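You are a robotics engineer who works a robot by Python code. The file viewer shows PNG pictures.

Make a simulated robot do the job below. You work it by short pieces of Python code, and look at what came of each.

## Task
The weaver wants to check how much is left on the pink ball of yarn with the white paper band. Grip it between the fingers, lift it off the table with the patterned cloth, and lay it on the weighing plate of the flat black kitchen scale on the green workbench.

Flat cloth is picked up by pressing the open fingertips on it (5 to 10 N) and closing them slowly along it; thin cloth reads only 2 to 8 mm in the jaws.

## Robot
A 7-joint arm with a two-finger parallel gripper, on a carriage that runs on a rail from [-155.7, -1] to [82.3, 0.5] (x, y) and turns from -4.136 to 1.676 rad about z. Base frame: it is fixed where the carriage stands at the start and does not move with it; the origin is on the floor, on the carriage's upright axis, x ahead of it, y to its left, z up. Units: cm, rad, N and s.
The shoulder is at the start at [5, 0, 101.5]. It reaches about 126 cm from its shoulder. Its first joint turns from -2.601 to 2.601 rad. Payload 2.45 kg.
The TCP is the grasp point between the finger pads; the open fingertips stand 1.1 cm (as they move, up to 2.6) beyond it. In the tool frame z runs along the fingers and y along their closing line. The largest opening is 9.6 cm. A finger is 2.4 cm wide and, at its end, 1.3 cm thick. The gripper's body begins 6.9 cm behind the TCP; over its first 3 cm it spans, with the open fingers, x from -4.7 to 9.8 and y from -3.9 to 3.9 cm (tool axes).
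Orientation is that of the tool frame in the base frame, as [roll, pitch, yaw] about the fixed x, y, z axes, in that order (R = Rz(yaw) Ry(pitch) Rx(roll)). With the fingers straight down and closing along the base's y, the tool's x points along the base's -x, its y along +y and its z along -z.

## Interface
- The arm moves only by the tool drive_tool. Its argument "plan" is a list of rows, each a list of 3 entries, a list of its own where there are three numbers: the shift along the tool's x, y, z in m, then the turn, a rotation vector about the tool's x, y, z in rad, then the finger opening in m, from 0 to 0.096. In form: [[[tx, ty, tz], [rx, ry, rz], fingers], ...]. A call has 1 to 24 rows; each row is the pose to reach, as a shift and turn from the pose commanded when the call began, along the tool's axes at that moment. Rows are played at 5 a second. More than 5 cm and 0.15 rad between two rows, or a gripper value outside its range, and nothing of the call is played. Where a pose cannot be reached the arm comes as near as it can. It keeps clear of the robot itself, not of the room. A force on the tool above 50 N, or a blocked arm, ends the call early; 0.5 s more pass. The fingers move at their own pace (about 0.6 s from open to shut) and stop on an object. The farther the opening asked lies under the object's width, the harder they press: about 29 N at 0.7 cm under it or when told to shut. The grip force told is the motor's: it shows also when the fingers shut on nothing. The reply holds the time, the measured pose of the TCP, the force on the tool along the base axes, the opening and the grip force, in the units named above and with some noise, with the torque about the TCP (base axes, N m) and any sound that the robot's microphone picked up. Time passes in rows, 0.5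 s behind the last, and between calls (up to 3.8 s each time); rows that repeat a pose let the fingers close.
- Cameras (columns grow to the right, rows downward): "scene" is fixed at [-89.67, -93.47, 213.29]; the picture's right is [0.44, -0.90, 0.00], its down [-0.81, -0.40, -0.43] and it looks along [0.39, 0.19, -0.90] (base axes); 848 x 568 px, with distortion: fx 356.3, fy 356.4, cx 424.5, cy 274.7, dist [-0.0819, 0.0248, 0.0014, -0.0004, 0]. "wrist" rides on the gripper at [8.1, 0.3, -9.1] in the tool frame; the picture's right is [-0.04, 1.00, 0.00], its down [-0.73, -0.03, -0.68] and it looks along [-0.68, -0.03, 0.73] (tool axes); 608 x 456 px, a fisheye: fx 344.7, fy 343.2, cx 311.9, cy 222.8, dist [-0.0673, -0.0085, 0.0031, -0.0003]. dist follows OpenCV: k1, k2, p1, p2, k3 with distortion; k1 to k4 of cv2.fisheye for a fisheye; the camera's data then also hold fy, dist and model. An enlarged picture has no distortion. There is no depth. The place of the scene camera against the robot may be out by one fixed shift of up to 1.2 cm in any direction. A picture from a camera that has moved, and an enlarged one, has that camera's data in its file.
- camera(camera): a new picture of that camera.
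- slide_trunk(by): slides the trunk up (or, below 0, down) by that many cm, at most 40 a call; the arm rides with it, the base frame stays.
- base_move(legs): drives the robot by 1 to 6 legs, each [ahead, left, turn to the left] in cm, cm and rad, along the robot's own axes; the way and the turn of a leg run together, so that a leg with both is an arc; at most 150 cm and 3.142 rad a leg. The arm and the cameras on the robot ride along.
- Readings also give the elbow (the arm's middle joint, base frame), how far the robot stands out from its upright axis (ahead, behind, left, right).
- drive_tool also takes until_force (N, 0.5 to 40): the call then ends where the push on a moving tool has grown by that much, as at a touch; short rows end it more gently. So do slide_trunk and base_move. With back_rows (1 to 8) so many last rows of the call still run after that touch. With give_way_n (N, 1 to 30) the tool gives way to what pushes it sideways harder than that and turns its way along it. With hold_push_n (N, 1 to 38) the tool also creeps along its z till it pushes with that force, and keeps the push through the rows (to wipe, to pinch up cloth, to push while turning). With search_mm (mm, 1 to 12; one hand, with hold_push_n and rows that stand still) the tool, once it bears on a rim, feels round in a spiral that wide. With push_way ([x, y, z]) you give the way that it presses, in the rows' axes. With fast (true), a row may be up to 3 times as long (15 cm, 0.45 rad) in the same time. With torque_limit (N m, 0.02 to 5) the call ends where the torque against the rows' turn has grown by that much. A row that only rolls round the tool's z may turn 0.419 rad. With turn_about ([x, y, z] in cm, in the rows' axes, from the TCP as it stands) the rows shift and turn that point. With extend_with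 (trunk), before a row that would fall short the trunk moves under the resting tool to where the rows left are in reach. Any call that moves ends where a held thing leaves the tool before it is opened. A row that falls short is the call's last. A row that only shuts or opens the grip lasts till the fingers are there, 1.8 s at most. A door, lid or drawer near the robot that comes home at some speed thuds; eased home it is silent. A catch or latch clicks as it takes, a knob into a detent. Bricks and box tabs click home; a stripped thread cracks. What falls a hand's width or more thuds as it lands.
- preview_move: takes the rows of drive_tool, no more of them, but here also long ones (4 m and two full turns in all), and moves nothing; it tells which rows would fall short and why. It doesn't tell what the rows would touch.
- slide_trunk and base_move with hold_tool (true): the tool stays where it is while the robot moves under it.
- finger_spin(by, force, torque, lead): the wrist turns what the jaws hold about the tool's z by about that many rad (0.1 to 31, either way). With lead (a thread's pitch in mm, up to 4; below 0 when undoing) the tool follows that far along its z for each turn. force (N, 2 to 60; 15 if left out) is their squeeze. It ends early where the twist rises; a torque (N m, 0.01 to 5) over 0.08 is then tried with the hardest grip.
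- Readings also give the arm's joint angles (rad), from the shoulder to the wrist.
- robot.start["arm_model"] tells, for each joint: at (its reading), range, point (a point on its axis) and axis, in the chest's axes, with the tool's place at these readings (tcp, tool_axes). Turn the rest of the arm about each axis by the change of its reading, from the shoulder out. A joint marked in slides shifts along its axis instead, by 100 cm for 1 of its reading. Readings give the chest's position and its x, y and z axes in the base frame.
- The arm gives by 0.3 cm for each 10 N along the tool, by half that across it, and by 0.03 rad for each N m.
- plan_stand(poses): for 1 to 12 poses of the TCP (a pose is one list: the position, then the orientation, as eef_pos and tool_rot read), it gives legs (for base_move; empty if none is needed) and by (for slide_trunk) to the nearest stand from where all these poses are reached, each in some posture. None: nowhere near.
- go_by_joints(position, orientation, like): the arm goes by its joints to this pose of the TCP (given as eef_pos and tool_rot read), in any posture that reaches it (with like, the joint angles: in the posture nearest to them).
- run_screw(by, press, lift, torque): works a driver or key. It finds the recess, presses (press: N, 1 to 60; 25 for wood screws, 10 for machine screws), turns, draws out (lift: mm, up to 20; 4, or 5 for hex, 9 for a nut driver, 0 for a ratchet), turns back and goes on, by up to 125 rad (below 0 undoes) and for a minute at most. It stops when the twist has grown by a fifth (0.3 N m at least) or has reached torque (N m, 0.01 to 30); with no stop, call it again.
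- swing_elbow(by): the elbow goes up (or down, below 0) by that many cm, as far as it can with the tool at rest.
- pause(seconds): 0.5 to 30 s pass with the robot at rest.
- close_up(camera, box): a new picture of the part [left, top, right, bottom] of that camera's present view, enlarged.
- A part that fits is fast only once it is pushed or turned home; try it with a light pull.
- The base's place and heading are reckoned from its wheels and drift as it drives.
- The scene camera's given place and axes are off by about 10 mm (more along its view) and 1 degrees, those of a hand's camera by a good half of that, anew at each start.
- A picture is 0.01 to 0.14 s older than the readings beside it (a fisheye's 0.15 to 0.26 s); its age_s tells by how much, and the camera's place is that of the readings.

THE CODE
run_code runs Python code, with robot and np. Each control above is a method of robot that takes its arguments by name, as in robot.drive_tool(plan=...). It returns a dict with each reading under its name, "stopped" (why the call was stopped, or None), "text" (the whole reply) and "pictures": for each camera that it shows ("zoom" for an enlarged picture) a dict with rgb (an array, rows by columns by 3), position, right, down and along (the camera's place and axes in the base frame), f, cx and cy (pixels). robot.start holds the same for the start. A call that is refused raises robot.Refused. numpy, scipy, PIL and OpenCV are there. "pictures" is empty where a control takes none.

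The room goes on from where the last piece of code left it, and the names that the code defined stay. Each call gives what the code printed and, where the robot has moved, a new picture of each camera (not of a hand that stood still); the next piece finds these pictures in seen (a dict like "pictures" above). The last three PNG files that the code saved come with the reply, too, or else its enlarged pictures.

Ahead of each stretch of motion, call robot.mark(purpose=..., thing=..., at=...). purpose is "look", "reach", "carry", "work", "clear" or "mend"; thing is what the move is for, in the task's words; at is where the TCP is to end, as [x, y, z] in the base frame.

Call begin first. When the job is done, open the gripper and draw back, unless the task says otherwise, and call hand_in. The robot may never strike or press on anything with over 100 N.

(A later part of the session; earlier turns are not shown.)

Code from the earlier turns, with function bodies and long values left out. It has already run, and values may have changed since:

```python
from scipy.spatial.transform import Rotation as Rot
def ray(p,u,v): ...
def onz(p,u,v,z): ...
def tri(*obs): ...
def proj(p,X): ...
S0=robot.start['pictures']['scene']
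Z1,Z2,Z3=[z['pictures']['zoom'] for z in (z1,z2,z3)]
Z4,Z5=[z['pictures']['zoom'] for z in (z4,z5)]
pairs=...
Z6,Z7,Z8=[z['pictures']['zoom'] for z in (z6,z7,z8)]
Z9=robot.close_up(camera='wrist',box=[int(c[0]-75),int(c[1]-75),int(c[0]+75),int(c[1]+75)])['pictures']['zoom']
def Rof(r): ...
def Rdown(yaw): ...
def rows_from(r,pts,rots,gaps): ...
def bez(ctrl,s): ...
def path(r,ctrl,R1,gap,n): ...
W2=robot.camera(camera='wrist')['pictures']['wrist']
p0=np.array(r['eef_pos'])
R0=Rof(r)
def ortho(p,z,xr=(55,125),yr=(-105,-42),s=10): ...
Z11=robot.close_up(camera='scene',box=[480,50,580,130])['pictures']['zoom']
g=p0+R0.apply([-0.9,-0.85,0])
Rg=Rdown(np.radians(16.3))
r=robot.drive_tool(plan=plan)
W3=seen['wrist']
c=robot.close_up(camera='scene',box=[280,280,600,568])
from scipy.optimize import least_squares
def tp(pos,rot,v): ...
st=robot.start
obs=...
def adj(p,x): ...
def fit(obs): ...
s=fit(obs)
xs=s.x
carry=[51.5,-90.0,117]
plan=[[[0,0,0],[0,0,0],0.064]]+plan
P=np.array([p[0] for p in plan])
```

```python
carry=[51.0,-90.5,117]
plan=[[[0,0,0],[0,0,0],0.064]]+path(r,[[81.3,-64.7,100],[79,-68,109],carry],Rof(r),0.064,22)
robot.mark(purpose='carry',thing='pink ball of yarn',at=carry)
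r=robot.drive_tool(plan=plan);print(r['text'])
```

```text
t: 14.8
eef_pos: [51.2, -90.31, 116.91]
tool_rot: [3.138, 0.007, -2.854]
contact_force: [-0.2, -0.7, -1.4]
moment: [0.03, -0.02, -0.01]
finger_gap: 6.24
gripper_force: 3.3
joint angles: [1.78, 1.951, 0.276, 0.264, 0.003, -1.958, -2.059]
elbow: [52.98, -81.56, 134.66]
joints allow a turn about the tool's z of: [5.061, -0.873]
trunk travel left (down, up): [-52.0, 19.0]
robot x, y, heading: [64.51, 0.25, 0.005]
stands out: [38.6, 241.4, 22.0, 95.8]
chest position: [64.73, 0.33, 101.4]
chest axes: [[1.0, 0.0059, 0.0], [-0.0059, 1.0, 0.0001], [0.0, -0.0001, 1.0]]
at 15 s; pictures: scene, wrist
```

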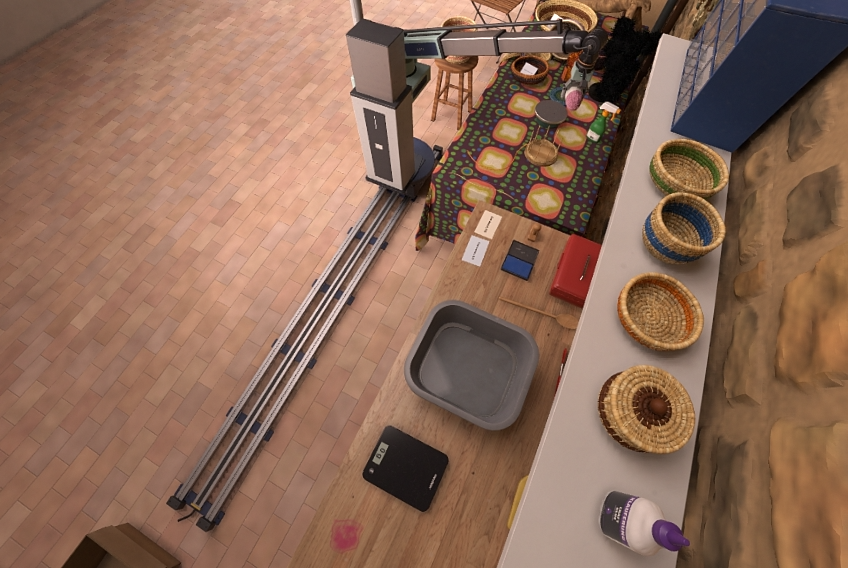

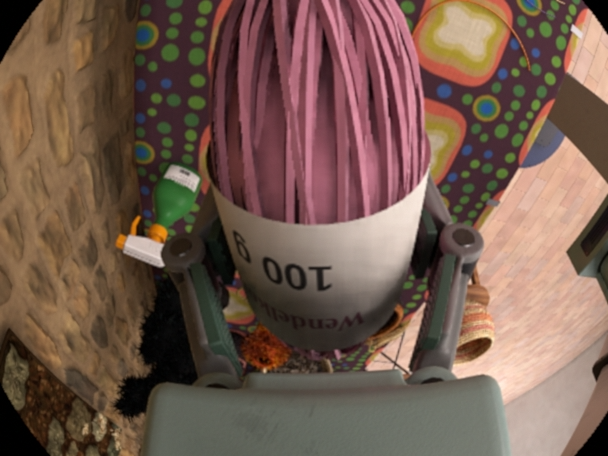

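```python
robot.mark(purpose='carry',thing='pink ball of yarn',at=[-99,-91.2,117])
r=robot.base_move(legs=[[-150,0,0]]);print(r['text'])
Z12=robot.close_up(camera='scene',box=[320,390,500,560])['pictures']['zoom']
Z13=robot.close_up(camera='wrist',box=[120,0,520,260])['pictures']['zoom']
```

```text
t: 22.1
eef_pos: [-96.38, -91.31, 116.9]
tool_rot: [3.139, 0.008, -2.842]
contact_force: [-0.3, 0.0, -1.5]
moment: [-0.01, -0.02, 0.0]
finger_gap: 6.24
gripper_force: 3.4
joint angles: [1.78, 1.951, 0.276, 0.264, 0.003, -1.958, -2.059]
elbow: [-94.86, -82.34, 134.76]
trunk travel left (down, up): [-52.0, 19.0]
robot x, y, heading: [-83.76, -0.61, 0.014]
stands out: [187.2, 93.0, 22.0, 95.8]
chest position: [-83.75, -0.58, 101.57]
chest axes: [[0.9999, 0.0171, 0.0004], [-0.0171, 0.9999, -0.0001], [-0.0004, 0.0001, 1.0]]
at 22 s; pictures: scene, wrist, 029_zoom.png, 030_zoom.png
```

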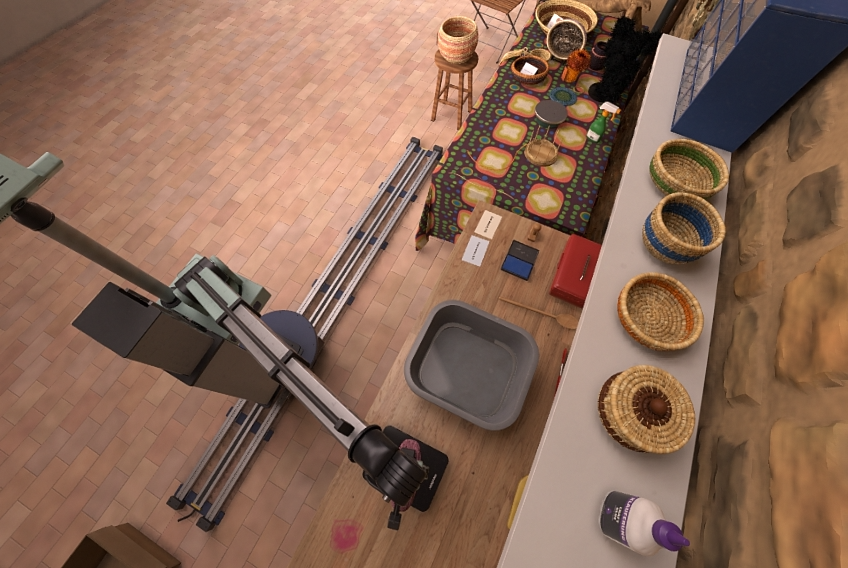

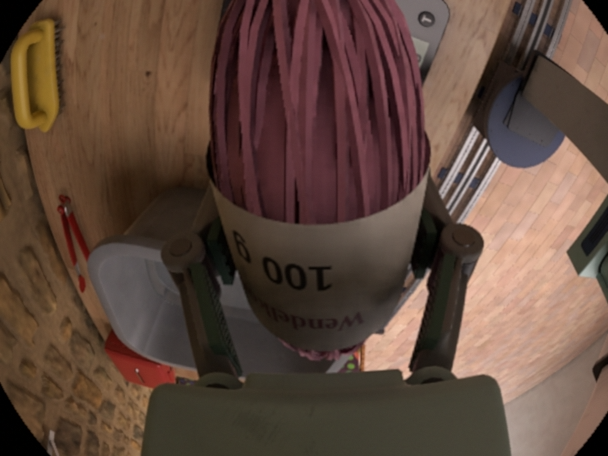

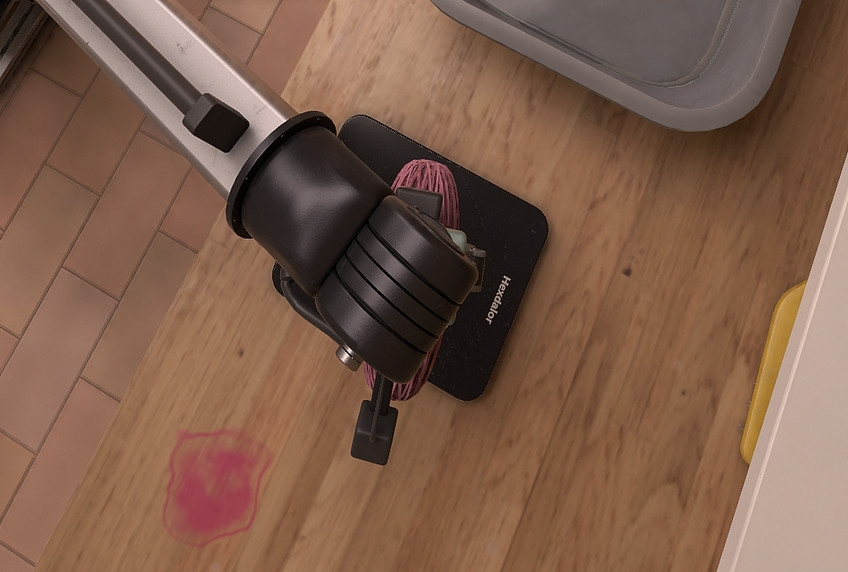

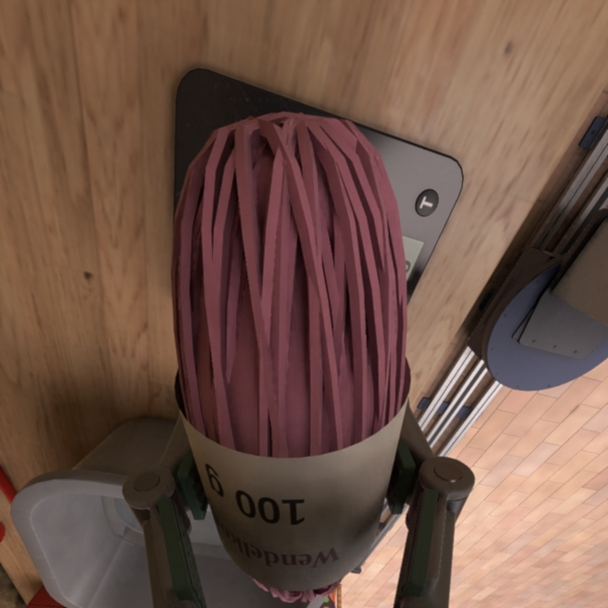

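```python
A=adj(Z2,xs)
pp=[((256,285),(427,203)),((462,448),(186,73)),((221,310),(461,165)),((651,291),(88,275)),((181,390),(508,48))]
for a,b in pp: print(tri((A,*a),(Z13,*b)))
for z in (89,90,91,92,93):
    P=[onz(A,*a,z) for a,b in pp];Q=[onz(Z13,*b,z) for a,b in pp]
    print(z,'scale w',np.linalg.norm(P[1]-P[2]).round(2),np.linalg.norm(Q[1]-Q[2]).round(2),'knots',np.linalg.norm(P[3]-P[4]).round(2),np.linalg.norm(Q[3]-Q[4]).round(2),[(q-p)[:2].round(1).tolist() for p,q in zip(P,Q)])
B=adj(Z12,xs)
print('yarn ends',onz(B,428,160,117),onz(B,393,401,117),(onz(B,428,160,117)+onz(B,393,401,117))/2)
```

```text
(array([-103.92,  -82.84,   96.76]), [0.29, 0.29])
(array([-106.33, -100.83,   92.77]), [0.86, 0.86])
(array([-106.53,  -81.18,   95.31]), [0.45, 0.45])
(array([ -90.93, -109.51,   90.75]), [0.85, 0.85])
(array([-112.65,  -80.67,   92.33]), [0.63, 0.63])
89 scale w 21.23 22.23 knots 37.56 37.92 [[1.7, 1.8], [1.8, 0.6], [1.4, 1.6], [1.7, 0.9], [1.2, 1.0]]
90 scale w 21.06 21.63 knots 37.26 36.89 [[1.5, 1.6], [1.6, 0.7], [1.4, 1.3], [1.2, 1.2], [1.2, 0.7]]
91 scale w 20.89 21.03 knots 36.95 35.86 [[1.4, 1.3], [1.5, 0.9], [1.3, 1.0], [0.8, 1.5], [1.2, 0.4]]
92 scale w 20.72 20.42 knots 36.65 34.83 [[1.2, 1.0], [1.4, 1.0], [1.2, 0.7], [0.4, 1.8], [1.3, 0.2]]
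93 scale w 20.55 19.82 knots 36.35 33.8 [[1.1, 0.7], [1.3, 1.1], [1.1, 0.4], [0.0, 2.1], [1.3, -0.1]]
yarn ends [-90.9128454  -89.59161903 117.        ] [-106.02286477  -94.59018964  117.        ] [-98.46785508 -92.09090434 117.        ]
at 22 s; pictures: none, as the robot has not moved
```

```python
robot.mark(purpose='carry',thing='pink ball of yarn',at=[-97.2,-91.2,95.4])
Rc=Rdown(np.radians(17))
r=robot.drive_tool(plan=path(r,[[-97.2,-91.2,108],[-97.2,-91.2,98]],Rc,0.064,9));print(r['text'])
if r['stopped'] is None and r['contact_force'][2]<1.5:
    r=robot.drive_tool(plan=[[[0,0,0.004*i],[0,0,0],0.064] for i in range(1,11)],until_force=2.0);print(r['text'])
Z14=robot.close_up(camera='wrist',box=[60,0,600,300])['pictures']['zoom']
```

```text
t: 24.3
eef_pos: [-97.25, -91.28, 97.94]
tool_rot: [3.138, 0.001, -2.843]
contact_force: [0.0, 0.4, -0.7]
moment: [0.04, 0.01, -0.01]
finger_gap: 6.24
gripper_force: 4.0
joint angles: [1.787, 1.765, 0.248, 0.237, -0.003, -1.768, -2.07]
elbow: [-95.27, -81.52, 118.04]
joints allow a turn about the tool's z of: [5.061, -0.873]
trunk travel left (down, up): [-52.0, 19.0]
robot x, y, heading: [-83.75, -0.61, 0.014]
stands out: [187.2, 93.0, 22.0, 95.7]
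chest position: [-83.7, -0.6, 101.57]
chest axes: [[0.9999, 0.0172, 0.0], [-0.0172, 0.9999, 0.0001], [0.0, -0.0001, 1.0]]
t: 26.2
eef_pos: [-97.06, -91.32, 96.24]
tool_rot: [3.138, 0.001, -2.843]
contact_force: [-0.5, -0.6, 0.6]
moment: [0.0, -0.04, 0.03]
finger_gap: 6.29
gripper_force: 3.9
joint angles: [1.787, 1.745, 0.246, 0.236, -0.003, -1.749, -2.07]
elbow: [-95.36, -81.69, 116.14]
joints allow a turn about the tool's z of: [5.061, -0.873]
trunk travel left (down, up): [-52.0, 19.0]
robot x, y, heading: [-83.75, -0.61, 0.014]
stands out: [187.2, 93.0, 22.0, 95.7]
chest position: [-83.7, -0.59, 101.57]
chest axes: [[0.9999, 0.0172, 0.0], [-0.0172, 0.9999, 0.0], [0.0, 0.0, 1.0]]
stopped in row 7: the force on the tool changed by as much as was asked; the commanded pose now lies on the row's line, as far along as the tool got
at 26 s; pictures: scene, wrist, 034_zoom.png
```

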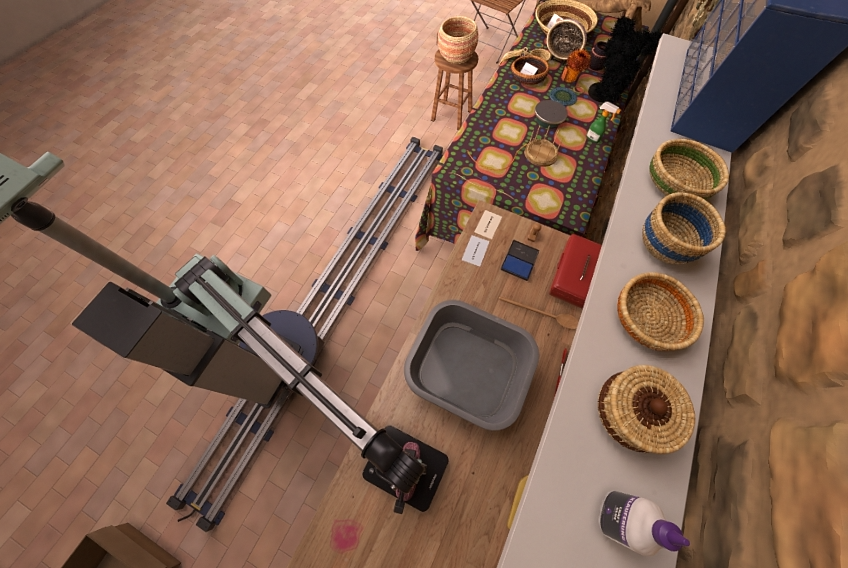

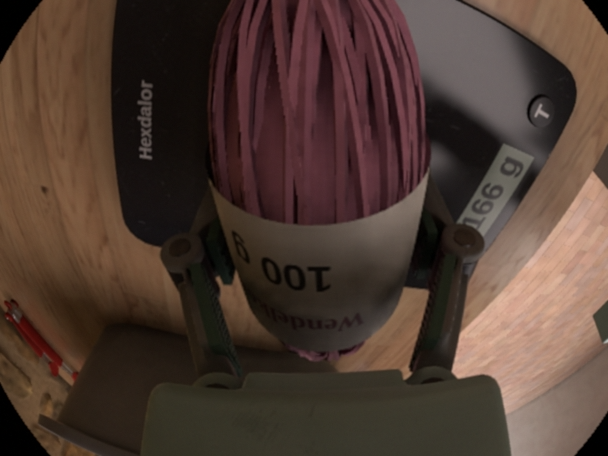

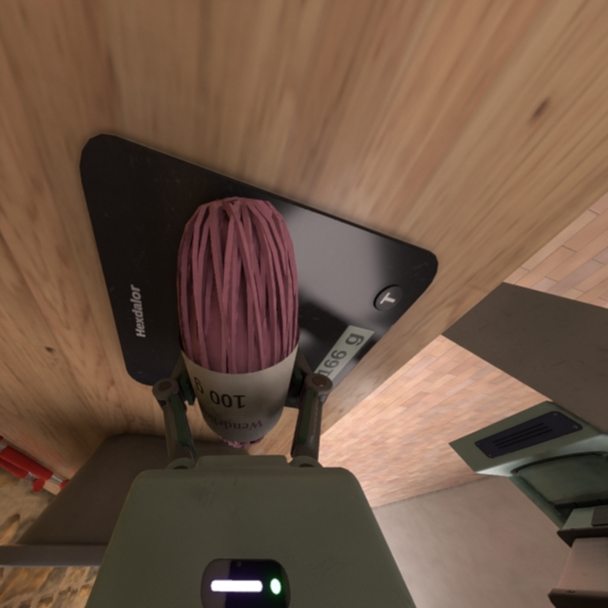

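```python
robot.mark(purpose='clear',thing='pink ball of yarn',at=r['eef_pos'])
r=robot.drive_tool(plan=[[[0,0,0],[0,0,0],g] for g in (0.072,0.080,0.088,0.096)]);print(r['text'])
```

```text
t: 27.5
eef_pos: [-97.1, -91.2, 96.3]
tool_rot: [3.138, 0.001, -2.843]
contact_force: [0.2, 0.2, 0.7]
mean force: [-0.16, -0.2, 0.09]
moment: [0.01, 0.01, -0.01]
finger_gap: 9.6
gripper_force: 0.1
joint angles: [1.787, 1.745, 0.246, 0.236, -0.002, -1.747, -2.07]
elbow: [-95.24, -81.57, 115.88]
joints allow a turn about the tool's z of: [5.061, -0.873]
trunk travel left (down, up): [-52.0, 19.0]
robot x, y, heading: [-83.75, -0.61, 0.014]
stands out: [187.2, 93.0, 22.0, 97.3]
chest position: [-83.7, -0.59, 101.57]
chest axes: [[0.9999, 0.0172, 0.0], [-0.0172, 0.9999, 0.0], [0.0, 0.0, 1.0]]
at 28 s; pictures: scene, wrist
```

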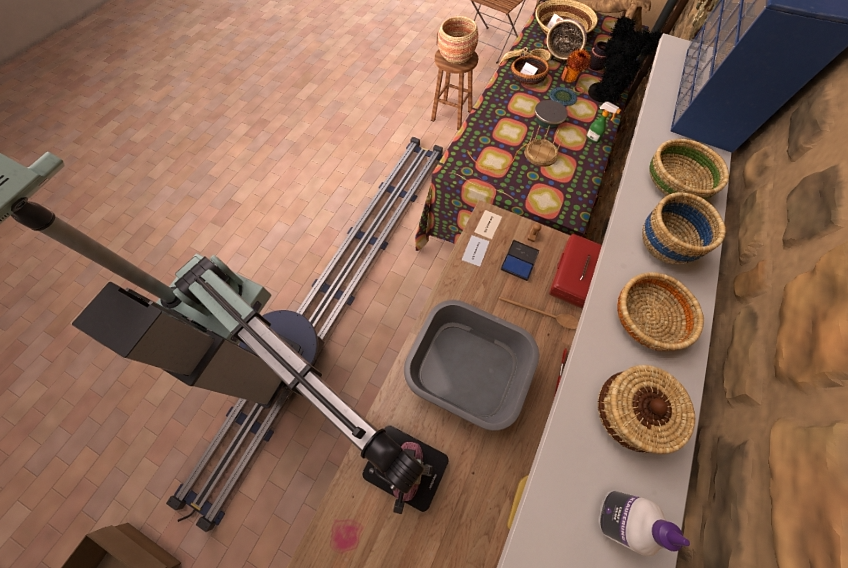

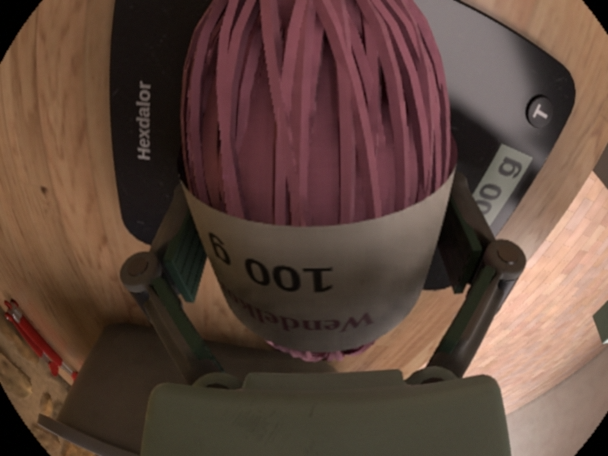

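```python
end=[-109,-83,114]
p=r['eef_pos']
plan=path(r,[[p[0],p[1],108],[p[0],p[1],110],[p[0],p[1],113],end],Rof(r),0.096,11)
print(robot.preview_move(plan=plan)['text'])
robot.mark(purpose='clear',thing='pink ball of yarn',at=end)
r=robot.drive_tool(plan=plan);print(r['text'])
robot.close_up(camera='scene',box=[330,400,500,540])
robot.close_up(camera='wrist',box=[40,20,380,280])
robot.close_up(camera='scene',box=[440,40,640,220]);
```

```text
every row is in reach
t: 30.2
eef_pos: [-108.95, -83.02, 113.89]
tool_rot: [3.139, 0.003, -2.843]
contact_force: [0.9, 0.5, 0.6]
moment: [0.02, 0.01, 0.01]
finger_gap: 9.6
gripper_force: 0.1
joint angles: [1.937, 1.941, 0.246, 0.236, -0.002, -1.943, -2.22]
elbow: [-105.64, -74.31, 132.04]
joints allow a turn about the tool's z of: [5.236, -0.698]
trunk travel left (down, up): [-52.0, 19.0]
robot x, y, heading: [-83.75, -0.61, 0.014]
stands out: [187.2, 93.0, 22.0, 88.8]
chest position: [-83.7, -0.59, 101.57]
chest axes: [[0.9999, 0.0172, 0.0], [-0.0172, 0.9999, 0.0], [0.0, 0.0, 1.0]]
at 30 s; pictures: scene, wrist, 040_zoom.png, 041_zoom.png, 042_zoom.png
```

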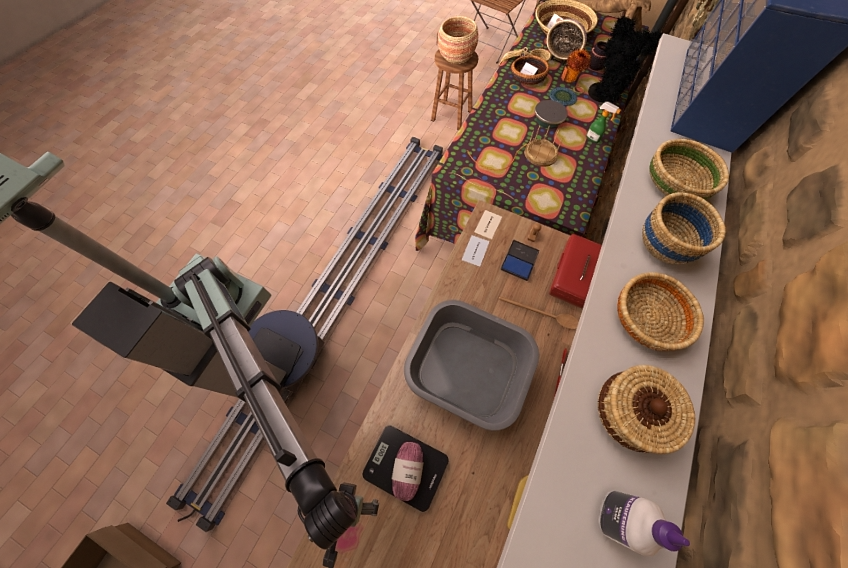

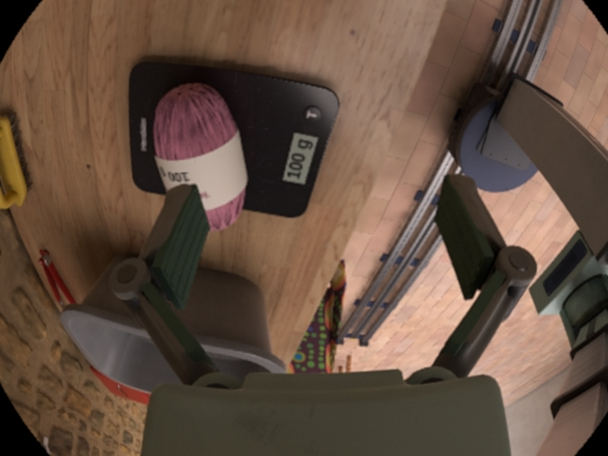

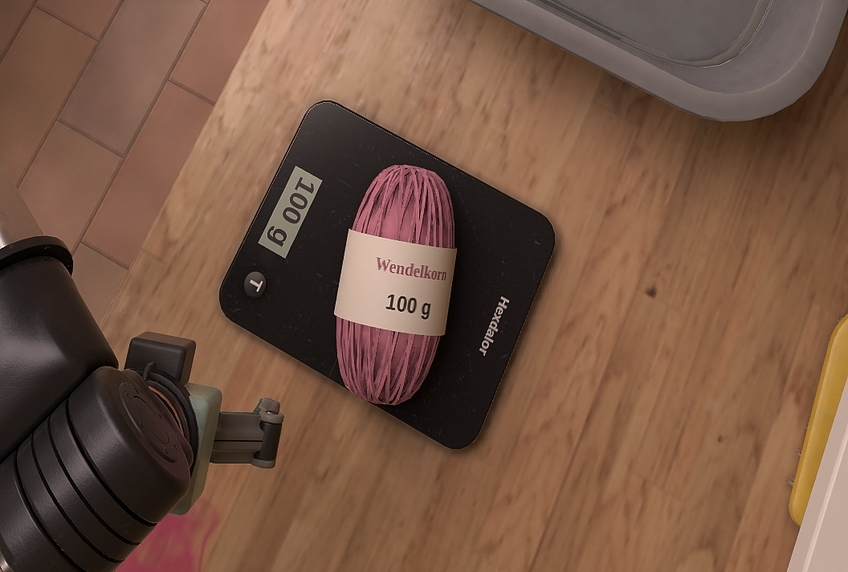

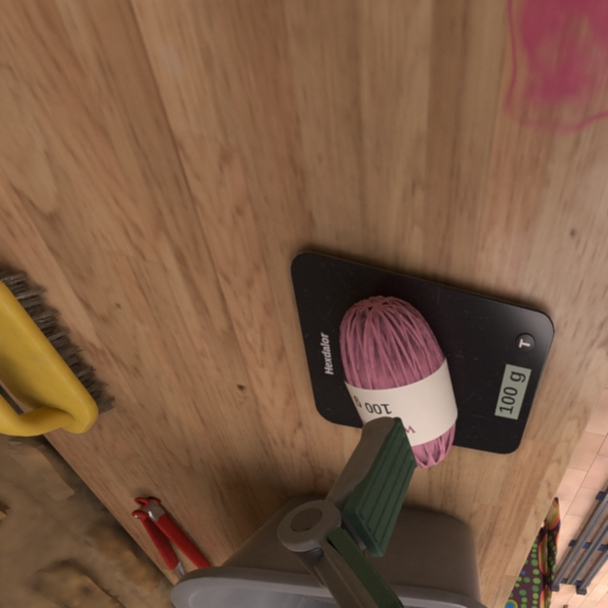

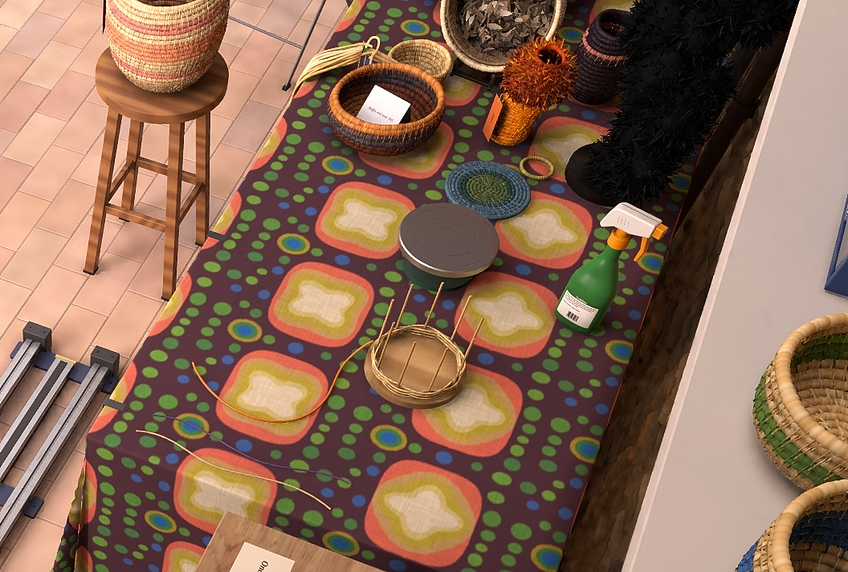

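Request:
hand_in()

```text
Handed in.
```

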